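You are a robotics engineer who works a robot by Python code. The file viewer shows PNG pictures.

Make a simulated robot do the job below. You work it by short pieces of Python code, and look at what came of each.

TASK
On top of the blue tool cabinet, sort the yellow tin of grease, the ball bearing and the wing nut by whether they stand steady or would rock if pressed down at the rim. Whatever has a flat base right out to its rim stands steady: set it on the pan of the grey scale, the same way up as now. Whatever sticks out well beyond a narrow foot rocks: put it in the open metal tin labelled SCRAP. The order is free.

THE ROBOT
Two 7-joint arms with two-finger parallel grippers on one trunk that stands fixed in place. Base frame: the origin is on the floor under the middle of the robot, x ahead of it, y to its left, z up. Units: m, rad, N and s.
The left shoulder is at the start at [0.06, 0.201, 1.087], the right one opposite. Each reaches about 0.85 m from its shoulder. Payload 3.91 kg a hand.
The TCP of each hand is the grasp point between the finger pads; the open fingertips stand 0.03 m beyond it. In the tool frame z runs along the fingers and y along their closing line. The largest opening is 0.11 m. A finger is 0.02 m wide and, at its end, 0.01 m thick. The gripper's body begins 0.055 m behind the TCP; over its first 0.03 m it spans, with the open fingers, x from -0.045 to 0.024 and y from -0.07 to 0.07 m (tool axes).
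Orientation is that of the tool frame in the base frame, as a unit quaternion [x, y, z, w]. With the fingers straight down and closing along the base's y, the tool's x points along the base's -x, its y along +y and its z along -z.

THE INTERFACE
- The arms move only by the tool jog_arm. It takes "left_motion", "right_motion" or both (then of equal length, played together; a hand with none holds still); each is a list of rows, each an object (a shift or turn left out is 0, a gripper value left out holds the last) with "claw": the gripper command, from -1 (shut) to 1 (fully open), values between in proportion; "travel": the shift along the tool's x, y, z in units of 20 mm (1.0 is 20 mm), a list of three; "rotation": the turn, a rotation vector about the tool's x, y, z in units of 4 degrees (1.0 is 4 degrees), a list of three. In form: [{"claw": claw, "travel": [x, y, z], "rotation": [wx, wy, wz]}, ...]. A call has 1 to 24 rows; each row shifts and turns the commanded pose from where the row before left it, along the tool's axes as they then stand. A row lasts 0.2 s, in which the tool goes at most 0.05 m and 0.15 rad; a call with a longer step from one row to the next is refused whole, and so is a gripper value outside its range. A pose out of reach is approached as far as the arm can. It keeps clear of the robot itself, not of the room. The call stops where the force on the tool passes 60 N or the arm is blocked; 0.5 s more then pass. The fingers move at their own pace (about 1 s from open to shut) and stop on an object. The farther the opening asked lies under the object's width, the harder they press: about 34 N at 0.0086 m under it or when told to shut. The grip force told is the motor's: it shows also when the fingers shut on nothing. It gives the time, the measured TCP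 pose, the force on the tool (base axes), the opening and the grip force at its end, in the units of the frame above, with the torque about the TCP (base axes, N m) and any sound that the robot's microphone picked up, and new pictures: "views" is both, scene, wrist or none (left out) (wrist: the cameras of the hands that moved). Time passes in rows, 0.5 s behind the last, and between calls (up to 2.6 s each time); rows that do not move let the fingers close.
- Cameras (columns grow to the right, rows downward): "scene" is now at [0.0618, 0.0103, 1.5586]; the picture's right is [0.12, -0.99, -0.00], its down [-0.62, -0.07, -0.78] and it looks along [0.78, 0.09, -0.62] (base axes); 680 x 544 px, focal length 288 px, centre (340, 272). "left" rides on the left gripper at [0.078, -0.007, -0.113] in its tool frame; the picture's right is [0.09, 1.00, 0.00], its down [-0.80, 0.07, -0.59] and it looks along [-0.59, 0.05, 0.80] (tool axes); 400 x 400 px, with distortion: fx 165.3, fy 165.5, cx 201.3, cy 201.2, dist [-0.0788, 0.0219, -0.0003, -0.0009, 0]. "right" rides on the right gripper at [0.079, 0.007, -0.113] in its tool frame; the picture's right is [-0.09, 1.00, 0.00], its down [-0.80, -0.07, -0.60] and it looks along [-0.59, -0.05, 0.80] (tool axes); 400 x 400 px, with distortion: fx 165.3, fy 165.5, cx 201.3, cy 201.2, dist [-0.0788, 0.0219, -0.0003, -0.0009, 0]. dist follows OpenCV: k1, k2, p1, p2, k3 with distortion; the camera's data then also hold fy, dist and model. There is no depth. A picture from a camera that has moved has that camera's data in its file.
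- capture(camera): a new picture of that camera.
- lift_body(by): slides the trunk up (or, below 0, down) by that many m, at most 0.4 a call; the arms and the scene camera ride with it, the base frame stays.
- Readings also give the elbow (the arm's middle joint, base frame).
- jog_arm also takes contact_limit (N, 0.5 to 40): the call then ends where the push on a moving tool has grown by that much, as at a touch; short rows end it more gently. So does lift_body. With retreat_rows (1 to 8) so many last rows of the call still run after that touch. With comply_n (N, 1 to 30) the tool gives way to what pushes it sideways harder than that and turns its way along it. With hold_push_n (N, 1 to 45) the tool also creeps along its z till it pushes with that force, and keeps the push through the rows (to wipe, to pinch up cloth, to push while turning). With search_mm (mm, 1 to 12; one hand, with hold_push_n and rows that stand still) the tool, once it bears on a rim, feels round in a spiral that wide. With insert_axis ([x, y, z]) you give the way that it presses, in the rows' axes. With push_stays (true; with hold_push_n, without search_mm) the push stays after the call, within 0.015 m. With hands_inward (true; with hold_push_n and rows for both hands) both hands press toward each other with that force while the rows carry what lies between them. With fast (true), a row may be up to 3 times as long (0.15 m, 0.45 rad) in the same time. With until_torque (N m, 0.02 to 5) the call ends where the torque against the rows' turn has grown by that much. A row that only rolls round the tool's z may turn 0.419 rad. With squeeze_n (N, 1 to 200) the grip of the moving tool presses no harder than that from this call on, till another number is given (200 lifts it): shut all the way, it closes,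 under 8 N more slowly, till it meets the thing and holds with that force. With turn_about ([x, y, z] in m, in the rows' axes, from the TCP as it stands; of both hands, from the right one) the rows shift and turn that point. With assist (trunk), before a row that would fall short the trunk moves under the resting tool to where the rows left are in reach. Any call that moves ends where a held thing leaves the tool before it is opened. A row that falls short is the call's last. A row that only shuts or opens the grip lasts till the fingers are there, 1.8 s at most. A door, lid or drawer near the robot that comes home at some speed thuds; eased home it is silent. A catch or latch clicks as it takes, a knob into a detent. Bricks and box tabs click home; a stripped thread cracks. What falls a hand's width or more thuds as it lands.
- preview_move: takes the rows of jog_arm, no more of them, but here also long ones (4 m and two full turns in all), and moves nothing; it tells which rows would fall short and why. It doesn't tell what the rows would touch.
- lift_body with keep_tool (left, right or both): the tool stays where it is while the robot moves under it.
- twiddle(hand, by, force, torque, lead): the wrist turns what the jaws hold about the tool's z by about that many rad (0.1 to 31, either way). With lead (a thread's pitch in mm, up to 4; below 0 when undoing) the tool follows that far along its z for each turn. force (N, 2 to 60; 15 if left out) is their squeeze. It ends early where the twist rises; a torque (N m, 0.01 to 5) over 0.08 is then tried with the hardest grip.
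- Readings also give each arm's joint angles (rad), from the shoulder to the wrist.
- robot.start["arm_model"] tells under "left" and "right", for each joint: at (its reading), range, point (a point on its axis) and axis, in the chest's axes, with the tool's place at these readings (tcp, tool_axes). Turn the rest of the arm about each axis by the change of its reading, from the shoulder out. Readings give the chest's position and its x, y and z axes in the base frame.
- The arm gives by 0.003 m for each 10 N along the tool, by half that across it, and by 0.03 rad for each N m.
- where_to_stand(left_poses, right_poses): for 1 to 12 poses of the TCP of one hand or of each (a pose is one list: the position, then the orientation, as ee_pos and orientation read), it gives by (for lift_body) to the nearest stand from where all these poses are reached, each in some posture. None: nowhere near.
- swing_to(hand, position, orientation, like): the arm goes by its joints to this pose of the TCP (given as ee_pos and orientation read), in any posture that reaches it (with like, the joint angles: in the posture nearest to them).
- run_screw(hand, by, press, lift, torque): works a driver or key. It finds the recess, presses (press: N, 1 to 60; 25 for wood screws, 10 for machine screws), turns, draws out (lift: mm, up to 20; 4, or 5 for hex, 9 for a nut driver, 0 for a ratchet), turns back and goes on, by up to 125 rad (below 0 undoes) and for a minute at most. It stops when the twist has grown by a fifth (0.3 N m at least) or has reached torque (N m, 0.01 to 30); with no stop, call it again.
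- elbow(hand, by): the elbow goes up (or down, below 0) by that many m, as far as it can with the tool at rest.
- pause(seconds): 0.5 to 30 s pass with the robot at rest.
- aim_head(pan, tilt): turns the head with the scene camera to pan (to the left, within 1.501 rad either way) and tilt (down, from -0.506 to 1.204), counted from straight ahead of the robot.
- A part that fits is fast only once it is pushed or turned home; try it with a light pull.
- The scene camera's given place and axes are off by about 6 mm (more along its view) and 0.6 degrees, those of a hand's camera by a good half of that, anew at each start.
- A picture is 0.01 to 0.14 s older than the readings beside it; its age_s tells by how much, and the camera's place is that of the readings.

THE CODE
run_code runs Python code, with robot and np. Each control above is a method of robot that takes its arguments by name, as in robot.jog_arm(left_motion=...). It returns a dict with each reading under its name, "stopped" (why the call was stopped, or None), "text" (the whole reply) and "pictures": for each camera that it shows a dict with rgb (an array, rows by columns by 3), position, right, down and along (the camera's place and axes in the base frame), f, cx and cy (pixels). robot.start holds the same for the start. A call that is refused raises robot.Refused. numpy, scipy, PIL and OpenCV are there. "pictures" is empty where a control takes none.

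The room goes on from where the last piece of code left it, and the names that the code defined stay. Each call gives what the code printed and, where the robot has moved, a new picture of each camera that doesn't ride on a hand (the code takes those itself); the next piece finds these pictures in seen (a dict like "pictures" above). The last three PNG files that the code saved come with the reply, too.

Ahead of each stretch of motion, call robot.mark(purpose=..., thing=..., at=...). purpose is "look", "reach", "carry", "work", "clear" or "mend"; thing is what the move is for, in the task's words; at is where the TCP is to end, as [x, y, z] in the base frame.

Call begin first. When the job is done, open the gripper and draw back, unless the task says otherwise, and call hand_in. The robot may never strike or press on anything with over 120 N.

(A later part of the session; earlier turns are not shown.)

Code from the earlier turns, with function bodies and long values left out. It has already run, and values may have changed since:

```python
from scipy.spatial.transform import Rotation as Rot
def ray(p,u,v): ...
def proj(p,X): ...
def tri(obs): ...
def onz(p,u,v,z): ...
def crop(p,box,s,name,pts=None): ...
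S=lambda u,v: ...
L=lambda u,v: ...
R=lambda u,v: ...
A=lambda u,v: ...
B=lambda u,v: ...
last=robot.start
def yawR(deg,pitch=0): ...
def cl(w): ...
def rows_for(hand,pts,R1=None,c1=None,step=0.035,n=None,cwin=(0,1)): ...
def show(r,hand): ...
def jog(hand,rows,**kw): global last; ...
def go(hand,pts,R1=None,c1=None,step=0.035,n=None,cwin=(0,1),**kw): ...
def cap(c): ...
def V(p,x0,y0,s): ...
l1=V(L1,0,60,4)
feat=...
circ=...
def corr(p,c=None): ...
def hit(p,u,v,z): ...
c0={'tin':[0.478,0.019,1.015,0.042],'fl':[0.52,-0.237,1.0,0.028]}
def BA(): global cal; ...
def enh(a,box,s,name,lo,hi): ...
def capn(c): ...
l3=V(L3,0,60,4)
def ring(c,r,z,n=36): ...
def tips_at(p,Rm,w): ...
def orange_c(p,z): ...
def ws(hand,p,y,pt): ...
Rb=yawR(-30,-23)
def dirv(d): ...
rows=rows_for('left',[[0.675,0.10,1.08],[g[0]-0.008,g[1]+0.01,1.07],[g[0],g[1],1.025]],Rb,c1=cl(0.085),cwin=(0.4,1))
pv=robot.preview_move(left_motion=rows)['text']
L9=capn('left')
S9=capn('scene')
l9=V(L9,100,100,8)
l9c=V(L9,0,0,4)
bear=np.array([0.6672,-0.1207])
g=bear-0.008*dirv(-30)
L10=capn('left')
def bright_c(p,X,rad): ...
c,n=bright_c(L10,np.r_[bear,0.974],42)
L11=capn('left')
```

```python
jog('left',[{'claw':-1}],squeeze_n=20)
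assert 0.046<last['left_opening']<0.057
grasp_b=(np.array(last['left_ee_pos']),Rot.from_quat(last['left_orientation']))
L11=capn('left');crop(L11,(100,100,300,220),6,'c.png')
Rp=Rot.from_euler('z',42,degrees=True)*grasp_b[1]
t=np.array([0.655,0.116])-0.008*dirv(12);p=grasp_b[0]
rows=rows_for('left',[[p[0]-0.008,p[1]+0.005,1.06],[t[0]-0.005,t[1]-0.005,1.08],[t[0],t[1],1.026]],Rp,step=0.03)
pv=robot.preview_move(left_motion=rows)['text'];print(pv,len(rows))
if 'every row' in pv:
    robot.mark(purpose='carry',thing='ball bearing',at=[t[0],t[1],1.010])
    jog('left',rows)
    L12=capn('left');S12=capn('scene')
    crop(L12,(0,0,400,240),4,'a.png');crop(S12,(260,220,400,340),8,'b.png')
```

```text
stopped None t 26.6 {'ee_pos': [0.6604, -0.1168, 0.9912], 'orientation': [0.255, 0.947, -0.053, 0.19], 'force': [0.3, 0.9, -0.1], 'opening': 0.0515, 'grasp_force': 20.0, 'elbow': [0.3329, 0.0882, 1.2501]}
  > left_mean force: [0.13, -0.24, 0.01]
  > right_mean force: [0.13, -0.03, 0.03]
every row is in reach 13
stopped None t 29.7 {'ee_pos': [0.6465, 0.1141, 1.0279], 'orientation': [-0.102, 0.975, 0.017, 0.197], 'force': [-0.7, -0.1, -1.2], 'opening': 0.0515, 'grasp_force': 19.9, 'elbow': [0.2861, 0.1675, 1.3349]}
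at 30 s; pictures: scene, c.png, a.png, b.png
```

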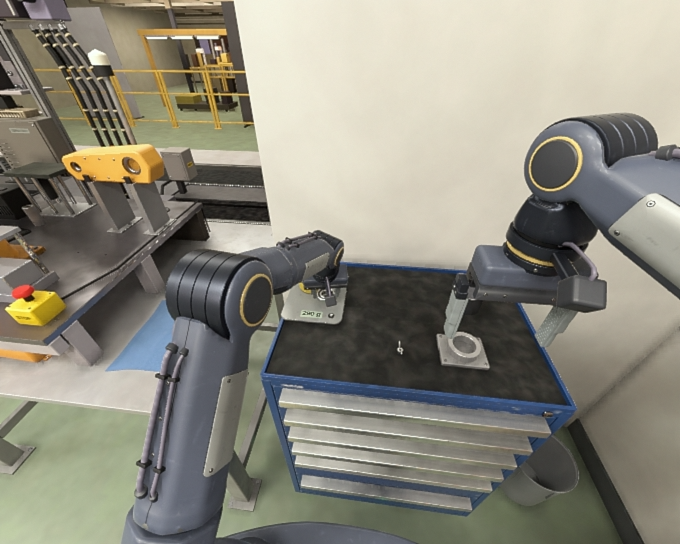

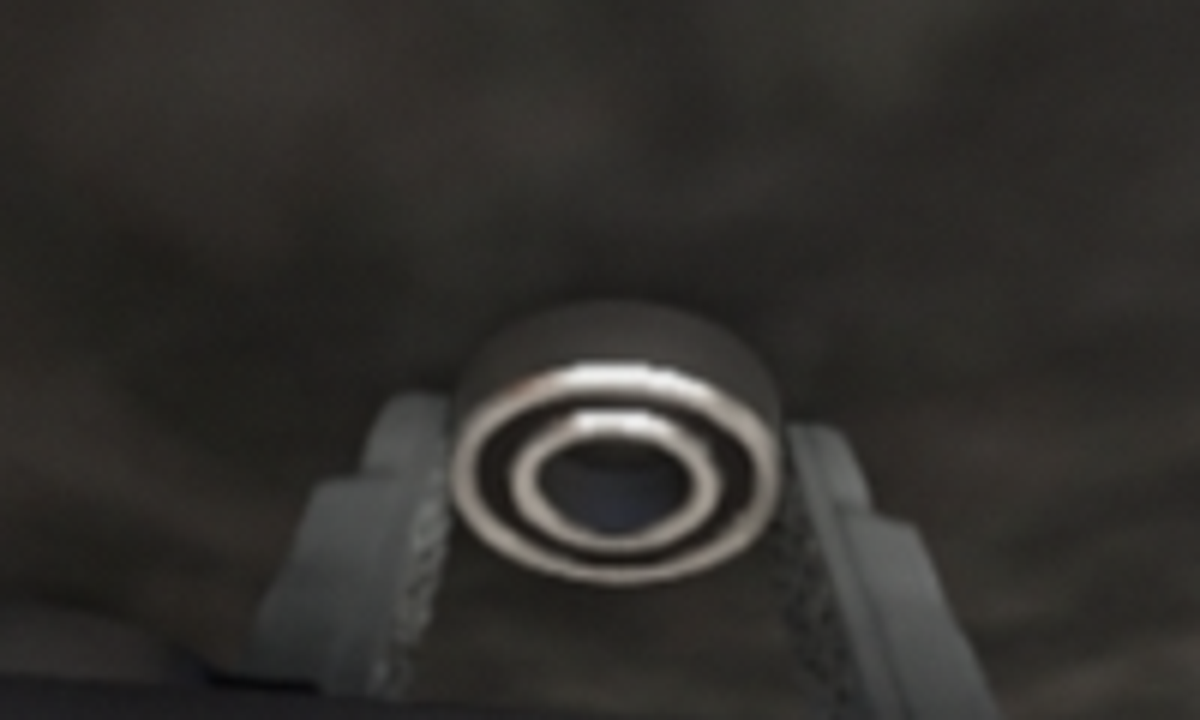

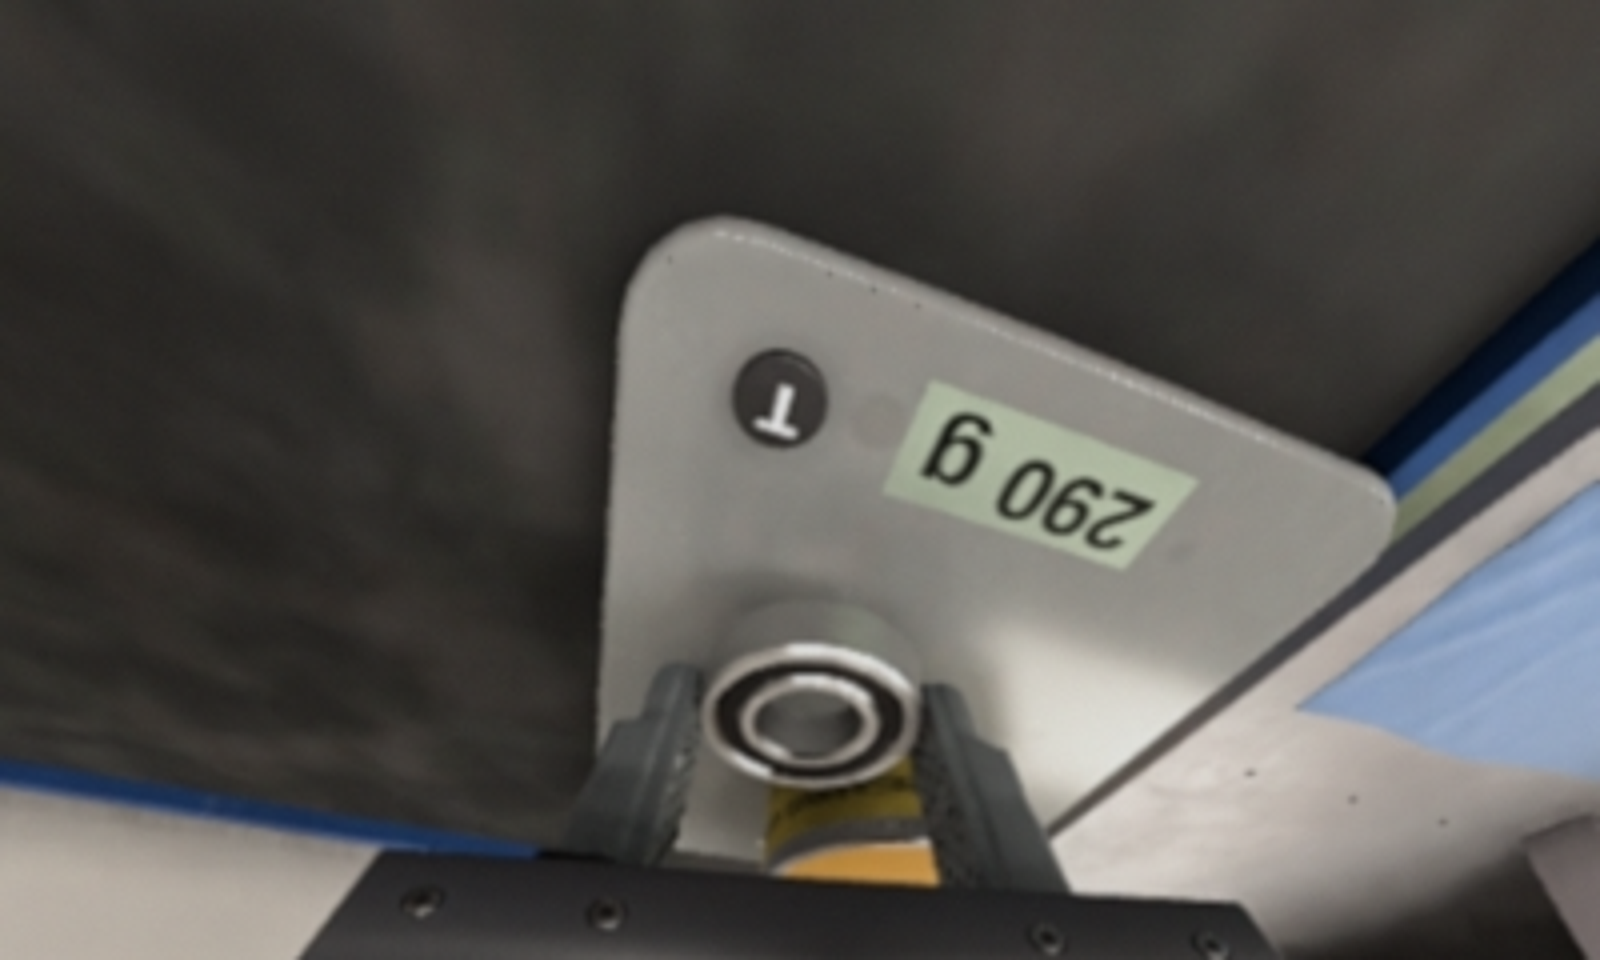

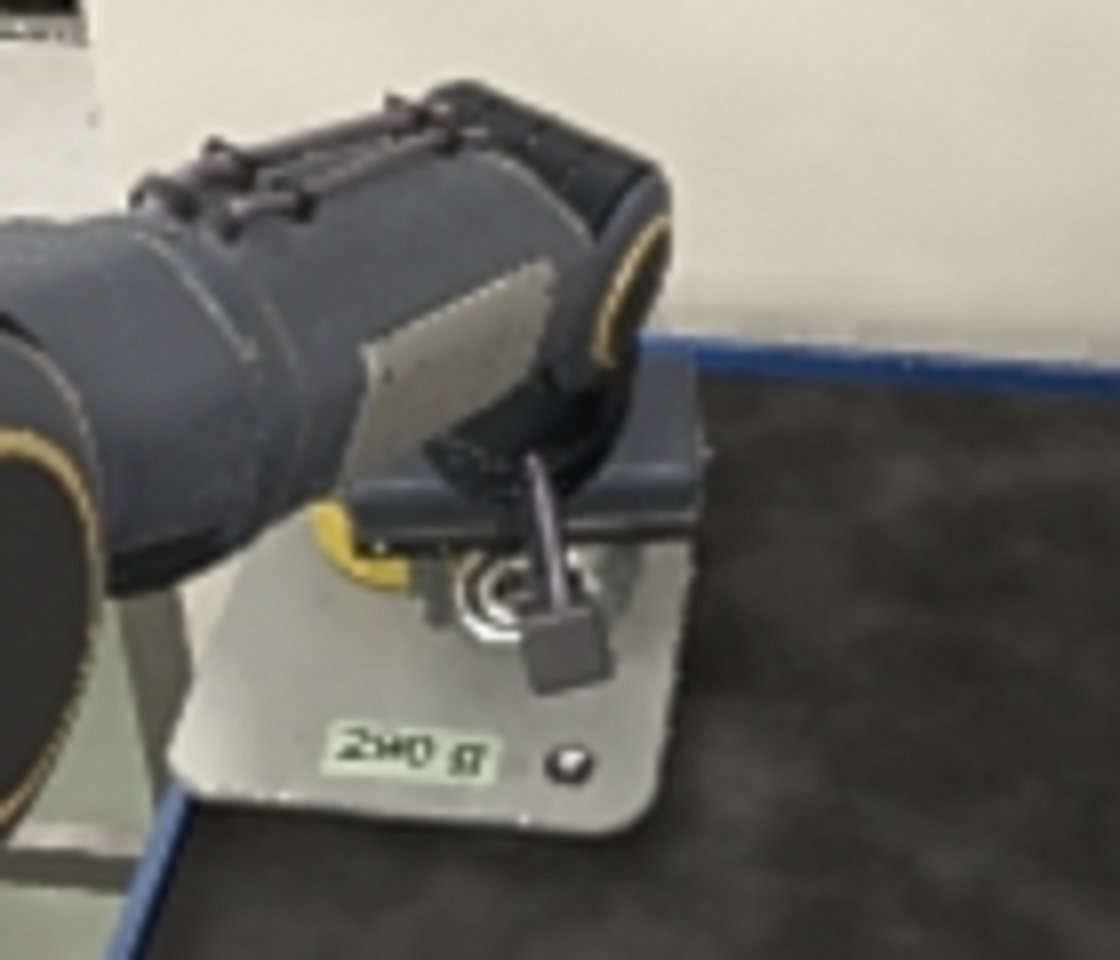

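```python
robot.mark(purpose='carry',thing='ball bearing',at=[0.647,0.114,1.010])
r=go('left',[[0.647,0.114,1.004]],None,n=6,contact_limit=2.5)
if r['stopped'] and r['left_ee_pos'][2]<1.013:
    robot.mark(purpose='clear',thing='ball bearing',at=[0.57,0.19,1.16])
    jog('left',[{'claw':cl(0.072)}])
    assert last['left_opening']>0.065
    go('left',[[0.635,0.112,1.09],[0.61,0.125,1.13],[0.57,0.19,1.16]],yawR(0,-20))
L13=capn('left');S13=capn('scene');R13=capn('right')
crop(L13,(0,0,400,260),4,'a.png');crop(S13,(240,220,600,440),4,'b.png')
```

```text
stopped stopped in row 6 (left hand): the force on the tool changed by as much as was asked; the commanded pose now lies on the row's line, as far along as the tool got t 31.3 {'ee_pos': [0.6471, 0.1157, 1.0102], 'orientation': [-0.102, 0.975, 0.017, 0.198], 'force': [0.8, 0.2, -0.1], 'opening': 0.0515, 'grasp_force': 20.2, 'elbow': [0.2895, 0.166, 1.329]}
stopped None t 32.1 {'ee_pos': [0.647, 0.1164, 1.011], 'orientation': [-0.102, 0.975, 0.017, 0.197], 'force': [0.0, 0.2, 1.1], 'opening': 0.0723, 'grasp_force': 0.2, 'elbow': [0.291, 0.1651, 1.3332]}
  > left_mean force: [0.23, -0.26, -0.11]
  > right_mean force: [0.17, -0.13, -0.02]
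stopped None t 34.3 {'ee_pos': [0.568, 0.1882, 1.1569], 'orientation': [-0.003, 0.985, -0.001, 0.174], 'force': [-0.3, -0.3, -0.7], 'opening': 0.0723, 'grasp_force': 0.1, 'elbow': [0.1915, 0.2463, 1.3949]}
at 34 s; pictures: scene, a.png, b.png
```

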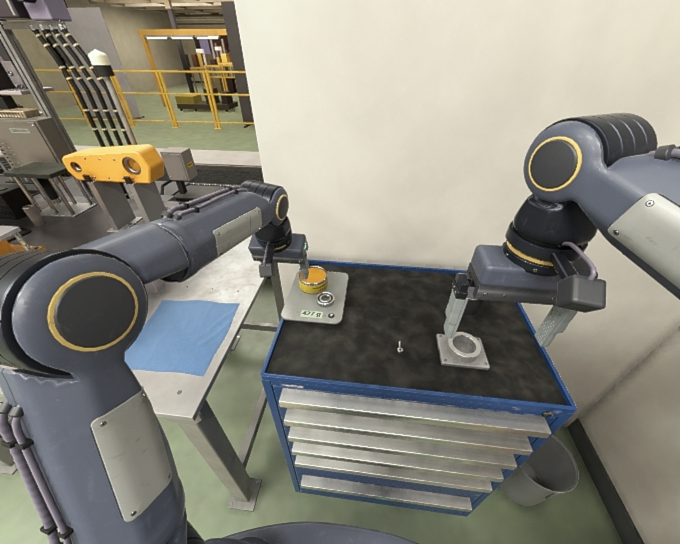

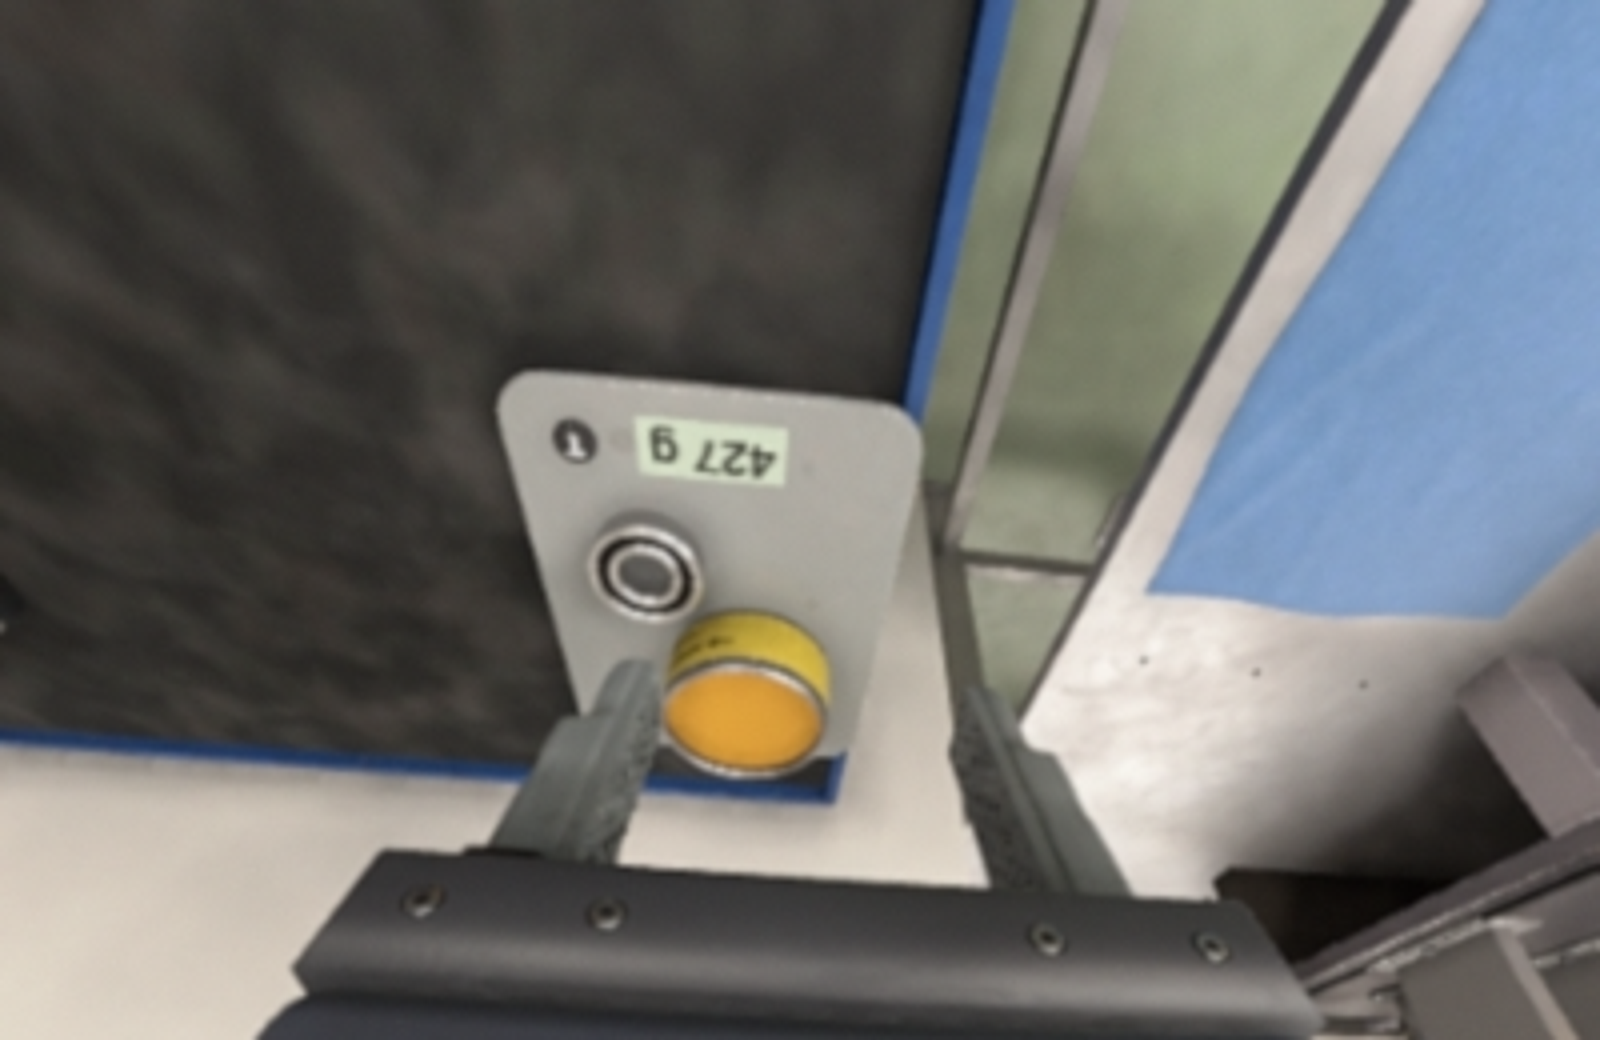

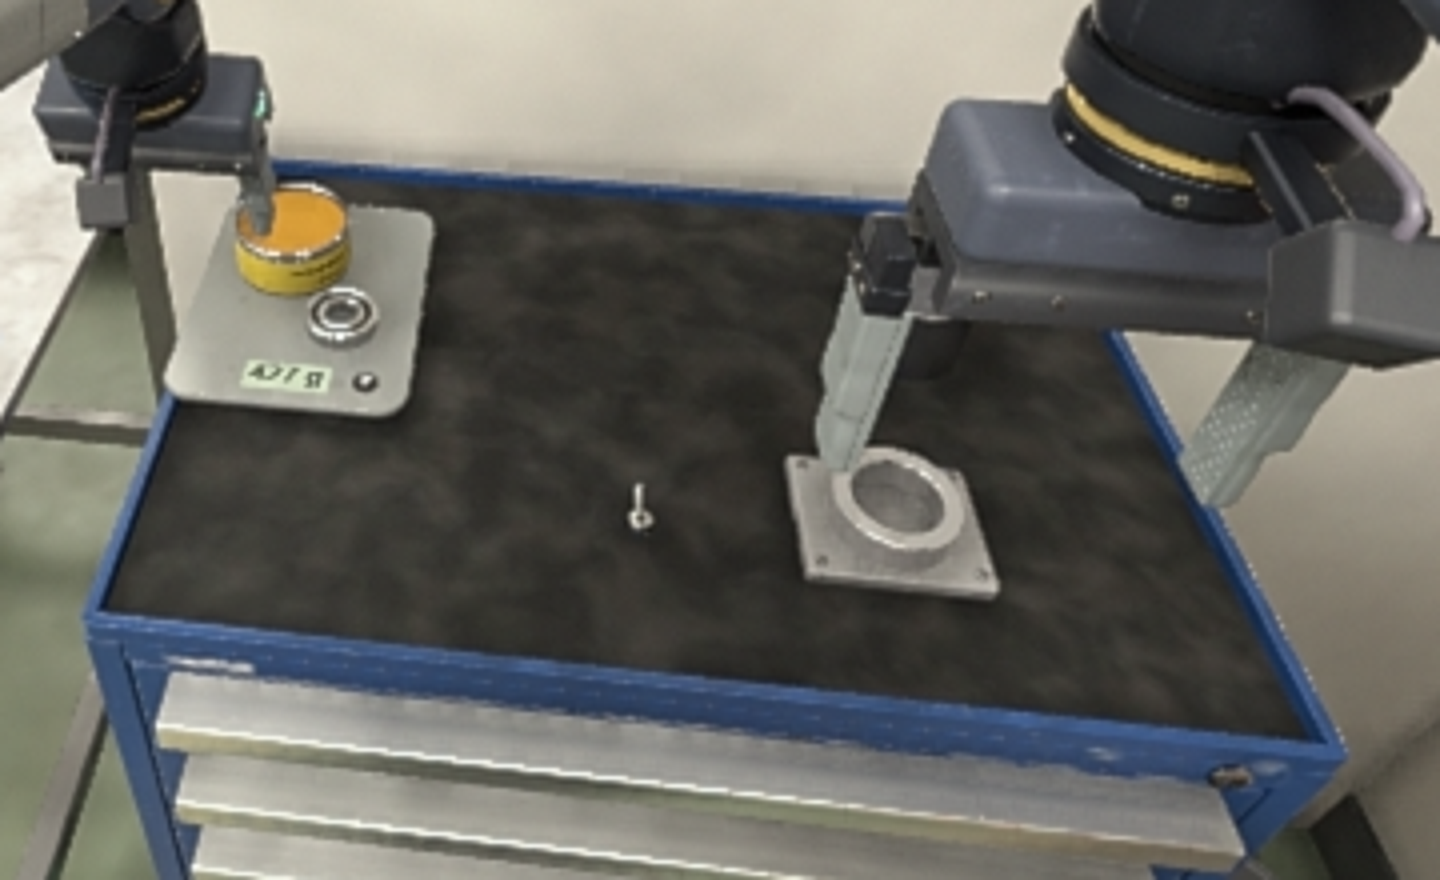

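```python
circ['scrap']=[B(158,585),B(210,547),B(248,553),B(195,636),l1(90,742),l1(120,718),l1(200,745),l1(255,790),l1(130,790),l3(97,662),l3(150,657),l3(230,675),l3(265,692),l3(210,707),l3(140,693)]
c0['scrap']=[0.69,-0.30,1.03,0.04]
BA()
for pt in (0,-5,-10,-15,-20):
    print(pt,[ws('right',[0.69,-0.305,z],-10,pt) for z in (1.10,1.08,1.0)])
```

```text
rms 0.9066112330037869 {'scene': array([ 0.0024,  0.0008, -0.0031,  0.0013,  0.0068, -0.0021]), 'left': array([-0.0002,  0.0032, -0.002 , -0.003 ,  0.0003,  0.0025]), 'right': array([-0.0015,  0.0004, -0.0038, -0.0003, -0.0056,  0.0023])}
button [0.5998 0.0912 0.9778] [0.003  0.0014 0.0029]
nut [ 0.5127 -0.0918  0.9711] [0.0011 0.0009 0.0021]
hNL [ 0.493  -0.1971  0.9738] [0.0011 0.0015 0.0021]
hFL [ 0.5661 -0.1991  0.9723] [0.0007 0.0011 0.002 ]
hNR [ 0.4945 -0.2895  0.9726] [0.0012 0.0019 0.0022]
cFL [0.4058 0.2247 0.9738] [0.0013 0.0018 0.0023]
cFR [ 0.406  -0.4461  0.973 ] [0.0054 0.0077 0.0107]
dispNR [0.5878 0.1161 0.9756] [0.0039 0.0018 0.0047]
wingF [ 0.5283 -0.0901  0.9815] [0.0014 0.0009 0.0022]
wingN [ 0.4951 -0.0929  0.9818] [0.0012 0.001  0.0024]
tin [0.4912 0.0122 0.9973 0.0447] [0.0016 0.0009 0.0028 0.0006]
fl [ 0.5279 -0.2415  0.9956  0.0262] [0.0016 0.0021 0.0025 0.0005]
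tin2 [ 0.5308 -0.0246  1.0013  0.0449] [0.0033 0.001  0.0031 0.0008]
bear [ 0.6688 -0.1217  0.9719  0.0275] [0.0015 0.0007 0.0018 0.0003]
scrap [ 0.7029 -0.2906  1.0208  0.0389] [0.0025 0.0028 0.0018 0.0007]
0 ['by: None', 'by: None', 'by: None']
-5 ['by: None', 'by: None', 'by: None']
-10 ['by: None', 'by: None', 'by: 0.0']
-15 ['by: None', 'by: 0.0', 'by: 0.0']
-20 ['by: 0.0', 'by: 0.0', 'by: 0.0']
at 34 s; pictures: scene
```

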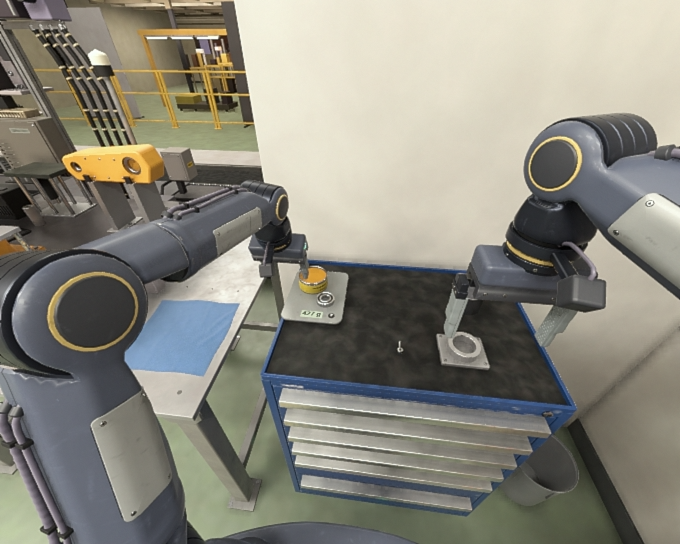

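```python
nut=np.array([0.5122,-0.0915]);Rn=yawR(5,-13);g=nut-0.005*dirv(5)
rows=rows_for('right',[[0.48,-0.10,1.22],[g[0]-0.01,g[1],1.12],[g[0],g[1],1.035]],Rn,c1=cl(0.045))
pv=robot.preview_move(right_motion=rows)['text'];print(pv,len(rows))
if 'every row' in pv:
    robot.mark(purpose='reach',thing='wing nut',at=[g[0],g[1],0.992])
    jog('right',rows)
R14=capn('right');S14=capn('scene')
crop(corr(R14),(100,90,300,210),8,'a.png',np.r_[ring(nut,0.008,0.971,12),[[0.5283,-0.0901,0.9815],[0.4951,-0.0929,0.9818]],tips_at([g[0],g[1],0.992],Rn,0.045),tips_at(last['right_ee_pos'],Rot.from_quat(last['right_orientation']),last['right_opening'])]);crop(S14,(340,240,560,400),6,'b.png');crop(corr(R14),(0,20,400,280),4,'c.png',ring([0.703,-0.2906],0.039,1.021))
```

```text
every row is in reach 13
stopped None t 37.9 {'ee_pos': [0.5048, -0.0912, 1.0369], 'orientation': [-0.043, 0.993, 0.006, 0.113], 'force': [0.2, 0.5, 0.1], 'opening': 0.045, 'grasp_force': 0.2, 'elbow': [0.2202, -0.2396, 1.3824]}
at 38 s; pictures: scene, a.png, b.png, c.png
```

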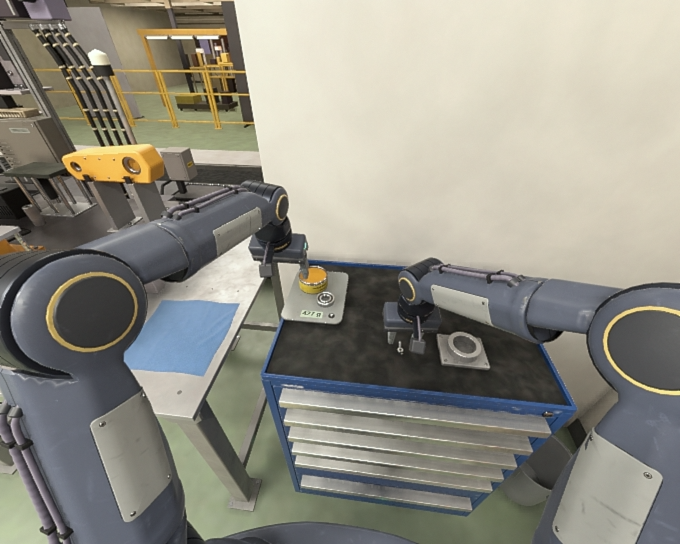

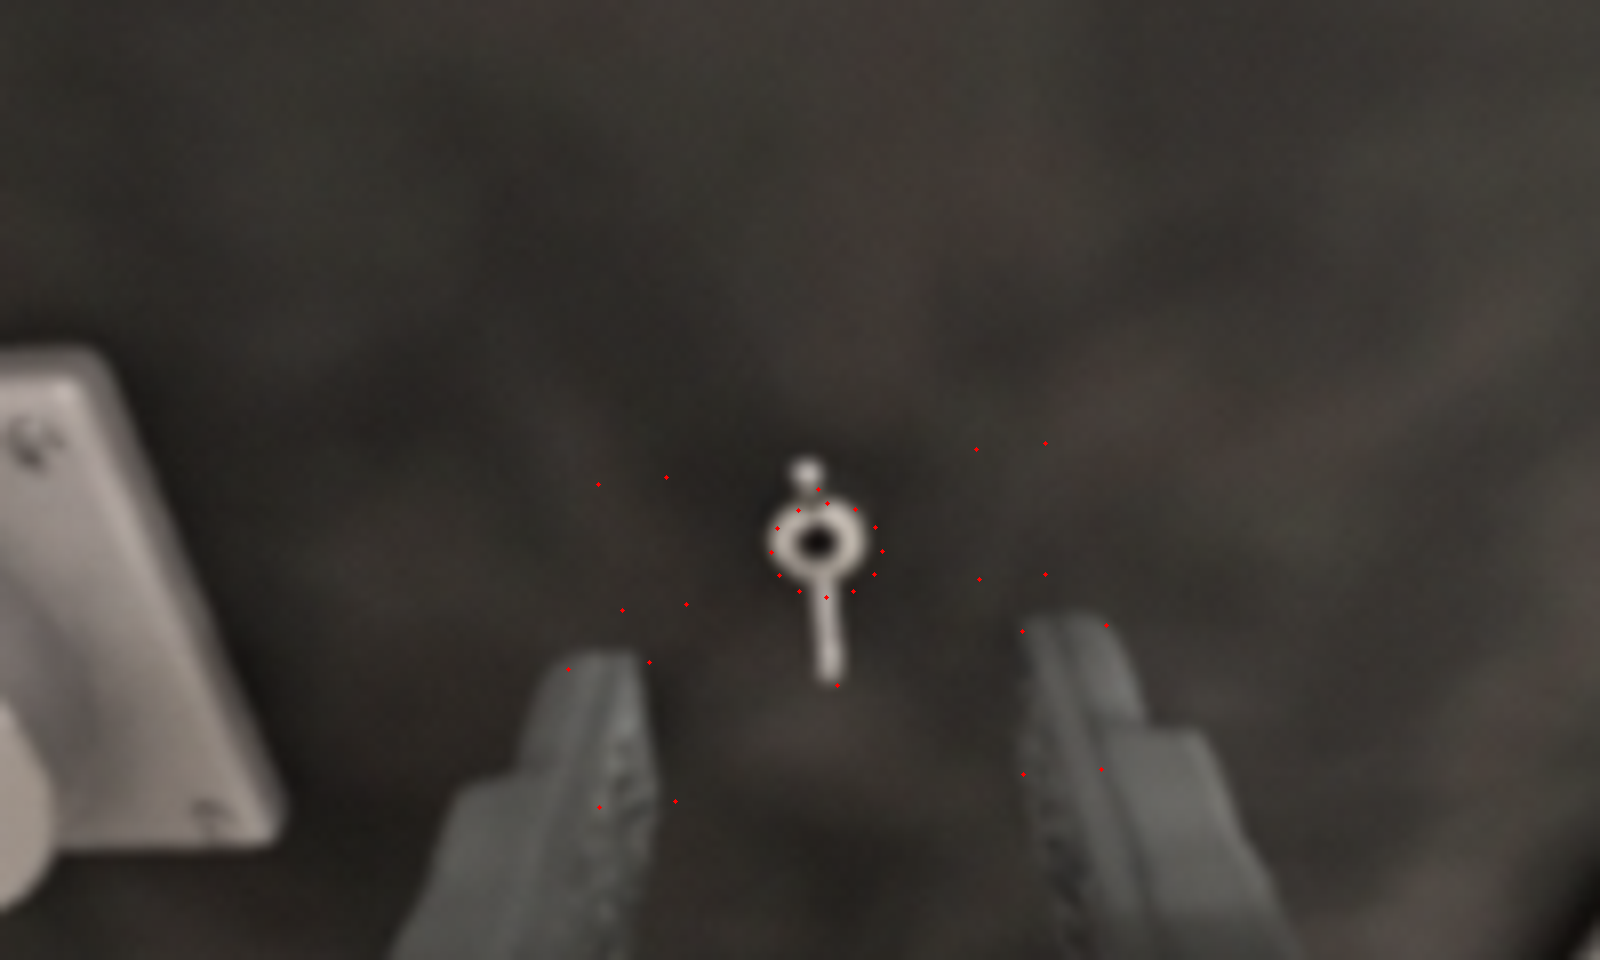

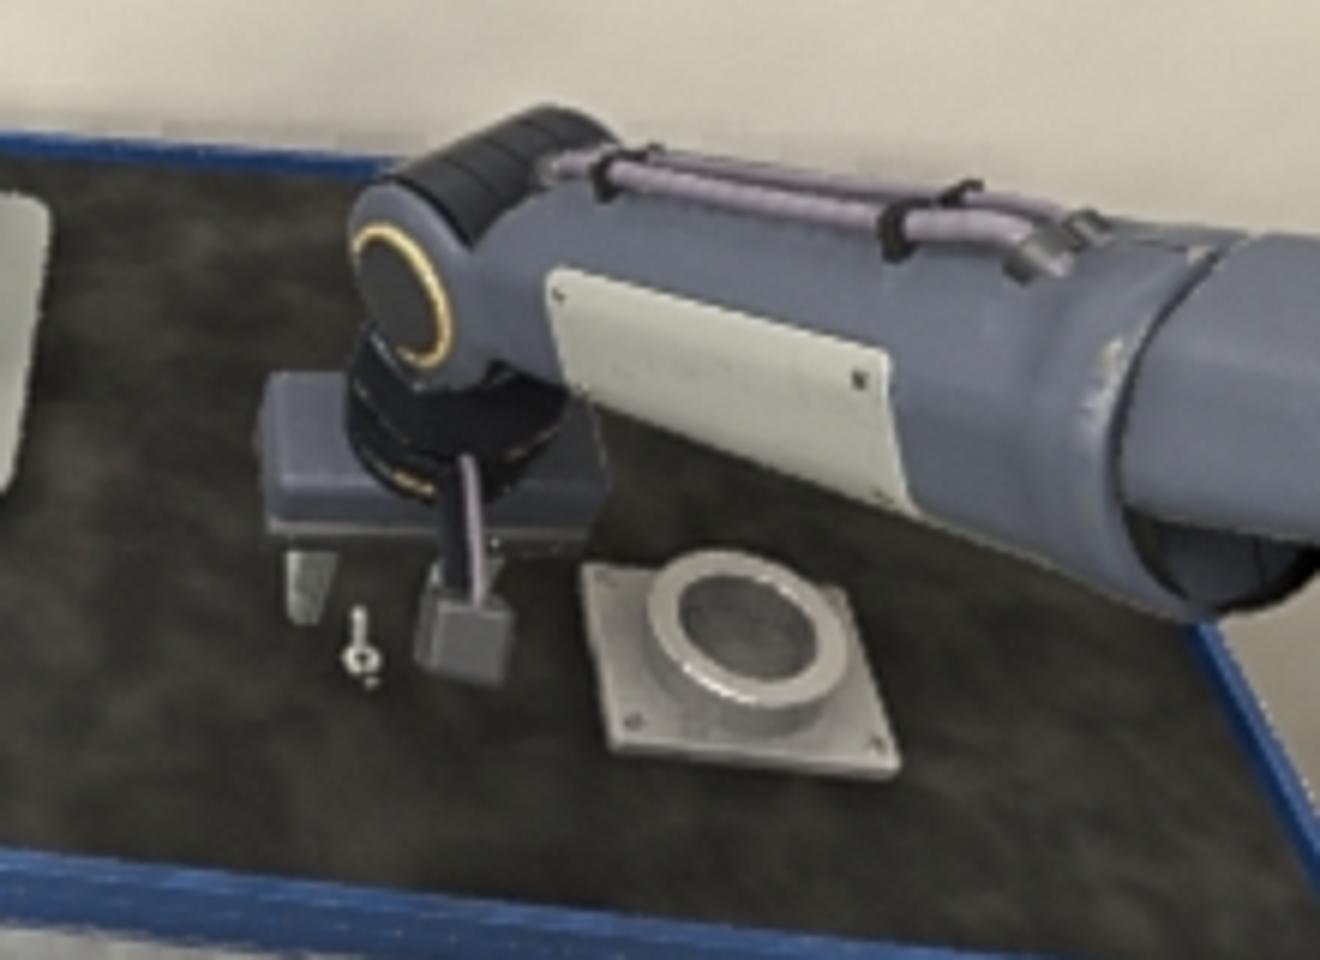

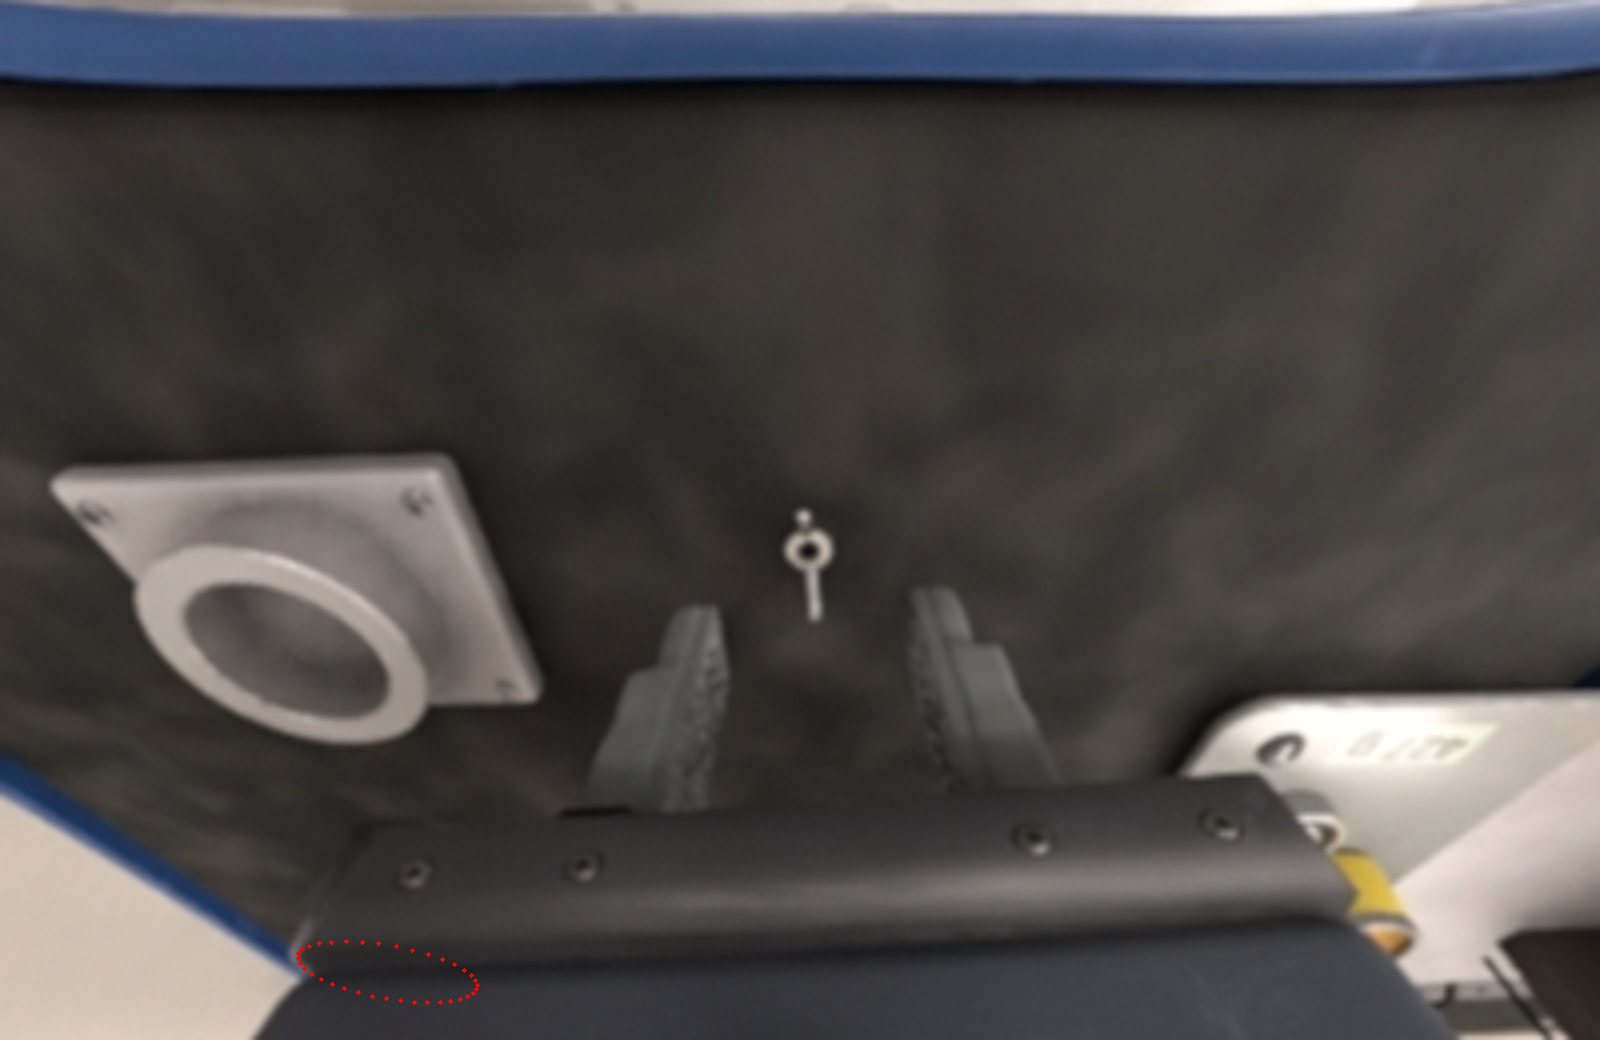

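```python
r14=V(R14,100,90,8);r14c=V(R14,0,20,4)
feat['nut'].append(r14(818,541));feat['hNL'].append(r14c(417,501));feat['hFL'].append(r14c(505,690));feat['hNR'].append(r14c(94,512));feat['button']+=[r14c(1281,747),V(L13,0,0,4)(574,441),V(L12,0,0,4)(780,398)]
feat['dispNR']+=[V(L13,0,0,4)(635,417),V(L12,0,0,4)(930,380)]
BA()
Rm=Rot.from_quat(last['right_orientation']);pm=np.array(last['right_ee_pos'])
for q in [(640,652),(555,660),(515,775),(455,795),(392,950),(1025,620),(1110,618),(1145,725),(1203,730),(1300,950)]:
    o,d=ray(corr(R14),*r14(*q)[1:]);o=Rm.inv().apply(o-pm);d=Rm.inv().apply(d);print(q,(o+d*(0.01-o[0])/d[0]).round(4))
robot.mark(purpose='reach',thing='wing nut',at=[g[0],g[1],0.9915])
r=go('right',[[g[0],g[1],0.9915]],Rn,n=6,contact_limit=4)
R15=capn('right');crop(R15,(100,110,300,230),8,'a.png')
```

```text
rms 0.8978840112372779 {'scene': array([ 0.0031,  0.0017, -0.0024,  0.001 ,  0.0062, -0.0004]), 'left': array([-0.0005,  0.0019, -0.0018, -0.0033,  0.001 ,  0.0037]), 'right': array([-0.0019,  0.0022, -0.0015,  0.0052, -0.0044,  0.0022])}
button [0.5972 0.0906 0.9785] [0.0009 0.0008 0.0016]
nut [ 0.5129 -0.0925  0.969 ] [0.0012 0.0009 0.002 ]
hNL [ 0.4922 -0.1968  0.9729] [0.001  0.0013 0.002 ]
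hFL [ 0.5656 -0.1989  0.9711] [0.0007 0.0009 0.0018]
hNR [ 0.493  -0.289   0.9717] [0.0012 0.0018 0.0019]
cFL [0.4052 0.2244 0.9736] [0.0011 0.0018 0.0023]
cFR [ 0.4081 -0.4494  0.9666] [0.0051 0.0073 0.0101]
dispNR [0.5864 0.1159 0.9768] [0.001  0.0009 0.0022]
wingF [ 0.5283 -0.0905  0.9799] [0.0014 0.0009 0.0021]
wingN [ 0.495  -0.0933  0.9801] [0.0012 0.0009 0.0022]
tin [0.4902 0.0121 0.9969 0.0446] [0.0015 0.0009 0.0027 0.0005]
fl [ 0.5268 -0.2411  0.995   0.0261] [0.0016 0.002  0.0024 0.0005]
tin2 [ 0.5304 -0.0248  1.      0.0449] [0.0031 0.001  0.003  0.0008]
bear [ 0.6686 -0.1218  0.9705  0.0276] [0.0014 0.0007 0.0018 0.0003]
scrap [ 0.7022 -0.291   1.0193  0.0389] [0.0026 0.0027 0.0018 0.0007]
(640, 652) [ 0.01   -0.0237  0.0301]
(555, 660) [ 0.01   -0.034   0.0299]
(515, 775) [ 0.01   -0.0338  0.0032]
(455, 795) [ 0.01   -0.0395  0.0001]
(392, 950) [ 0.01   -0.0393 -0.0253]
(1025, 620) [0.01   0.0222 0.0302]
(1110, 618) [0.01  0.032 0.029]
(1145, 725) [0.01   0.031  0.0034]
(1203, 730) [0.01   0.0364 0.0015]
(1300, 950) [ 0.01    0.0358 -0.0336]
stopped None t 40.1 {'ee_pos': [0.5092, -0.093, 0.9915], 'orientation': [-0.043, 0.993, 0.006, 0.113], 'force': [-0.4, 0.3, -0.5], 'opening': 0.045, 'grasp_force': 0.2, 'elbow': [0.2426, -0.2276, 1.3711]}
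at 40 s; pictures: scene, a.png
```

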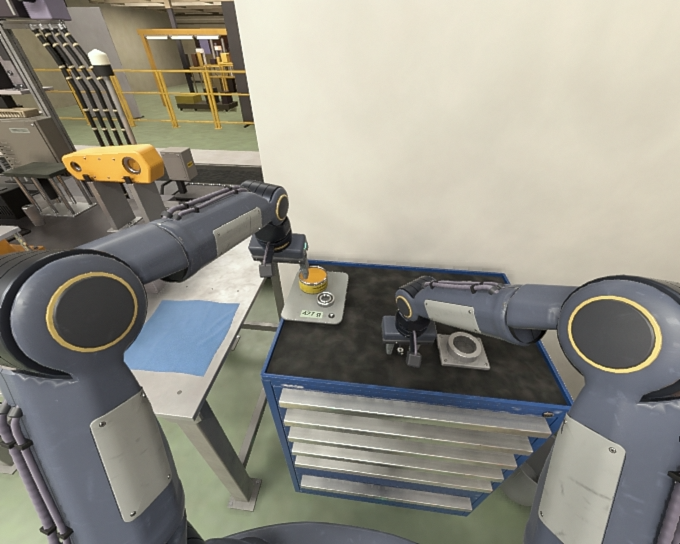

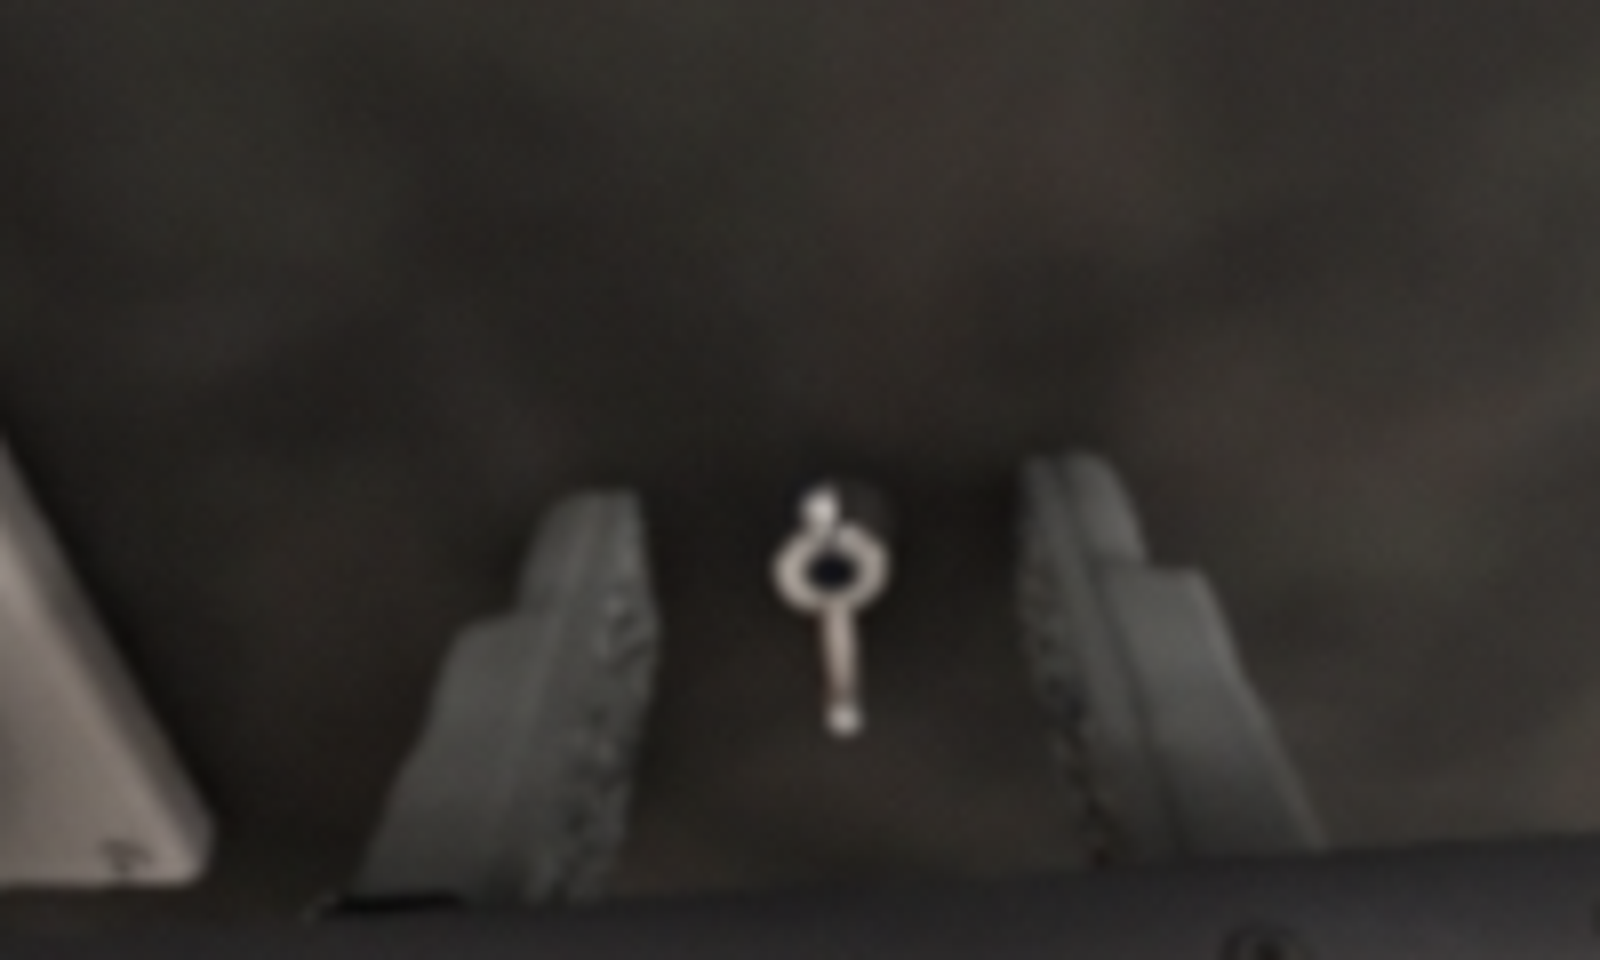

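```python
jog('right',[{'claw':-1}],squeeze_n=15)
grasp_n=(np.array(last['right_ee_pos']),Rot.from_quat(last['right_orientation']))
R16=capn('right');crop(R16,(100,110,300,230),6,'c.png')
assert 0.009<last['right_opening']<0.02
p=grasp_n[0];Rs_=yawR(-8,-18)
rows=rows_for('right',[[p[0]+0.005,p[1],1.09],[0.63,-0.225,1.11],[0.693,-0.290,1.072]],Rs_,step=0.032)
pv=robot.preview_move(right_motion=rows)['text'];print(pv,len(rows))
if 'every row' in pv:
    robot.mark(purpose='carry',thing='wing nut',at=[0.701,-0.291,0.996])
    jog('right',rows)
R17=capn('right');S17=capn('scene')
crop(corr(R17),(100,90,300,230),8,'a.png',ring([0.7022,-0.291],0.039,1.0195));crop(S17,(380,220,560,380),6,'b.png')
```

```text
stopped None t 42.5 {'ee_pos': [0.5093, -0.0928, 0.9915], 'orientation': [-0.043, 0.993, 0.005, 0.112], 'force': [-0.1, -0.4, 1.9], 'opening': 0.0121, 'grasp_force': 13.2, 'elbow': [0.2456, -0.229, 1.3693]}
  > left_mean force: [0.04, 0.07, -0.07]
  > right_mean force: [-0.22, 0.03, -0.03]
every row is in reach 14
stopped None t 45.7 {'ee_pos': [0.6923, -0.2908, 1.0711], 'orientation': [0.067, 0.985, -0.011, 0.16], 'force': [-0.8, 0.0, 0.7], 'opening': 0.012, 'grasp_force': 12.7, 'elbow': [0.3138, -0.2751, 1.2975]}
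at 46 s; pictures: scene, c.png, a.png, b.png
```

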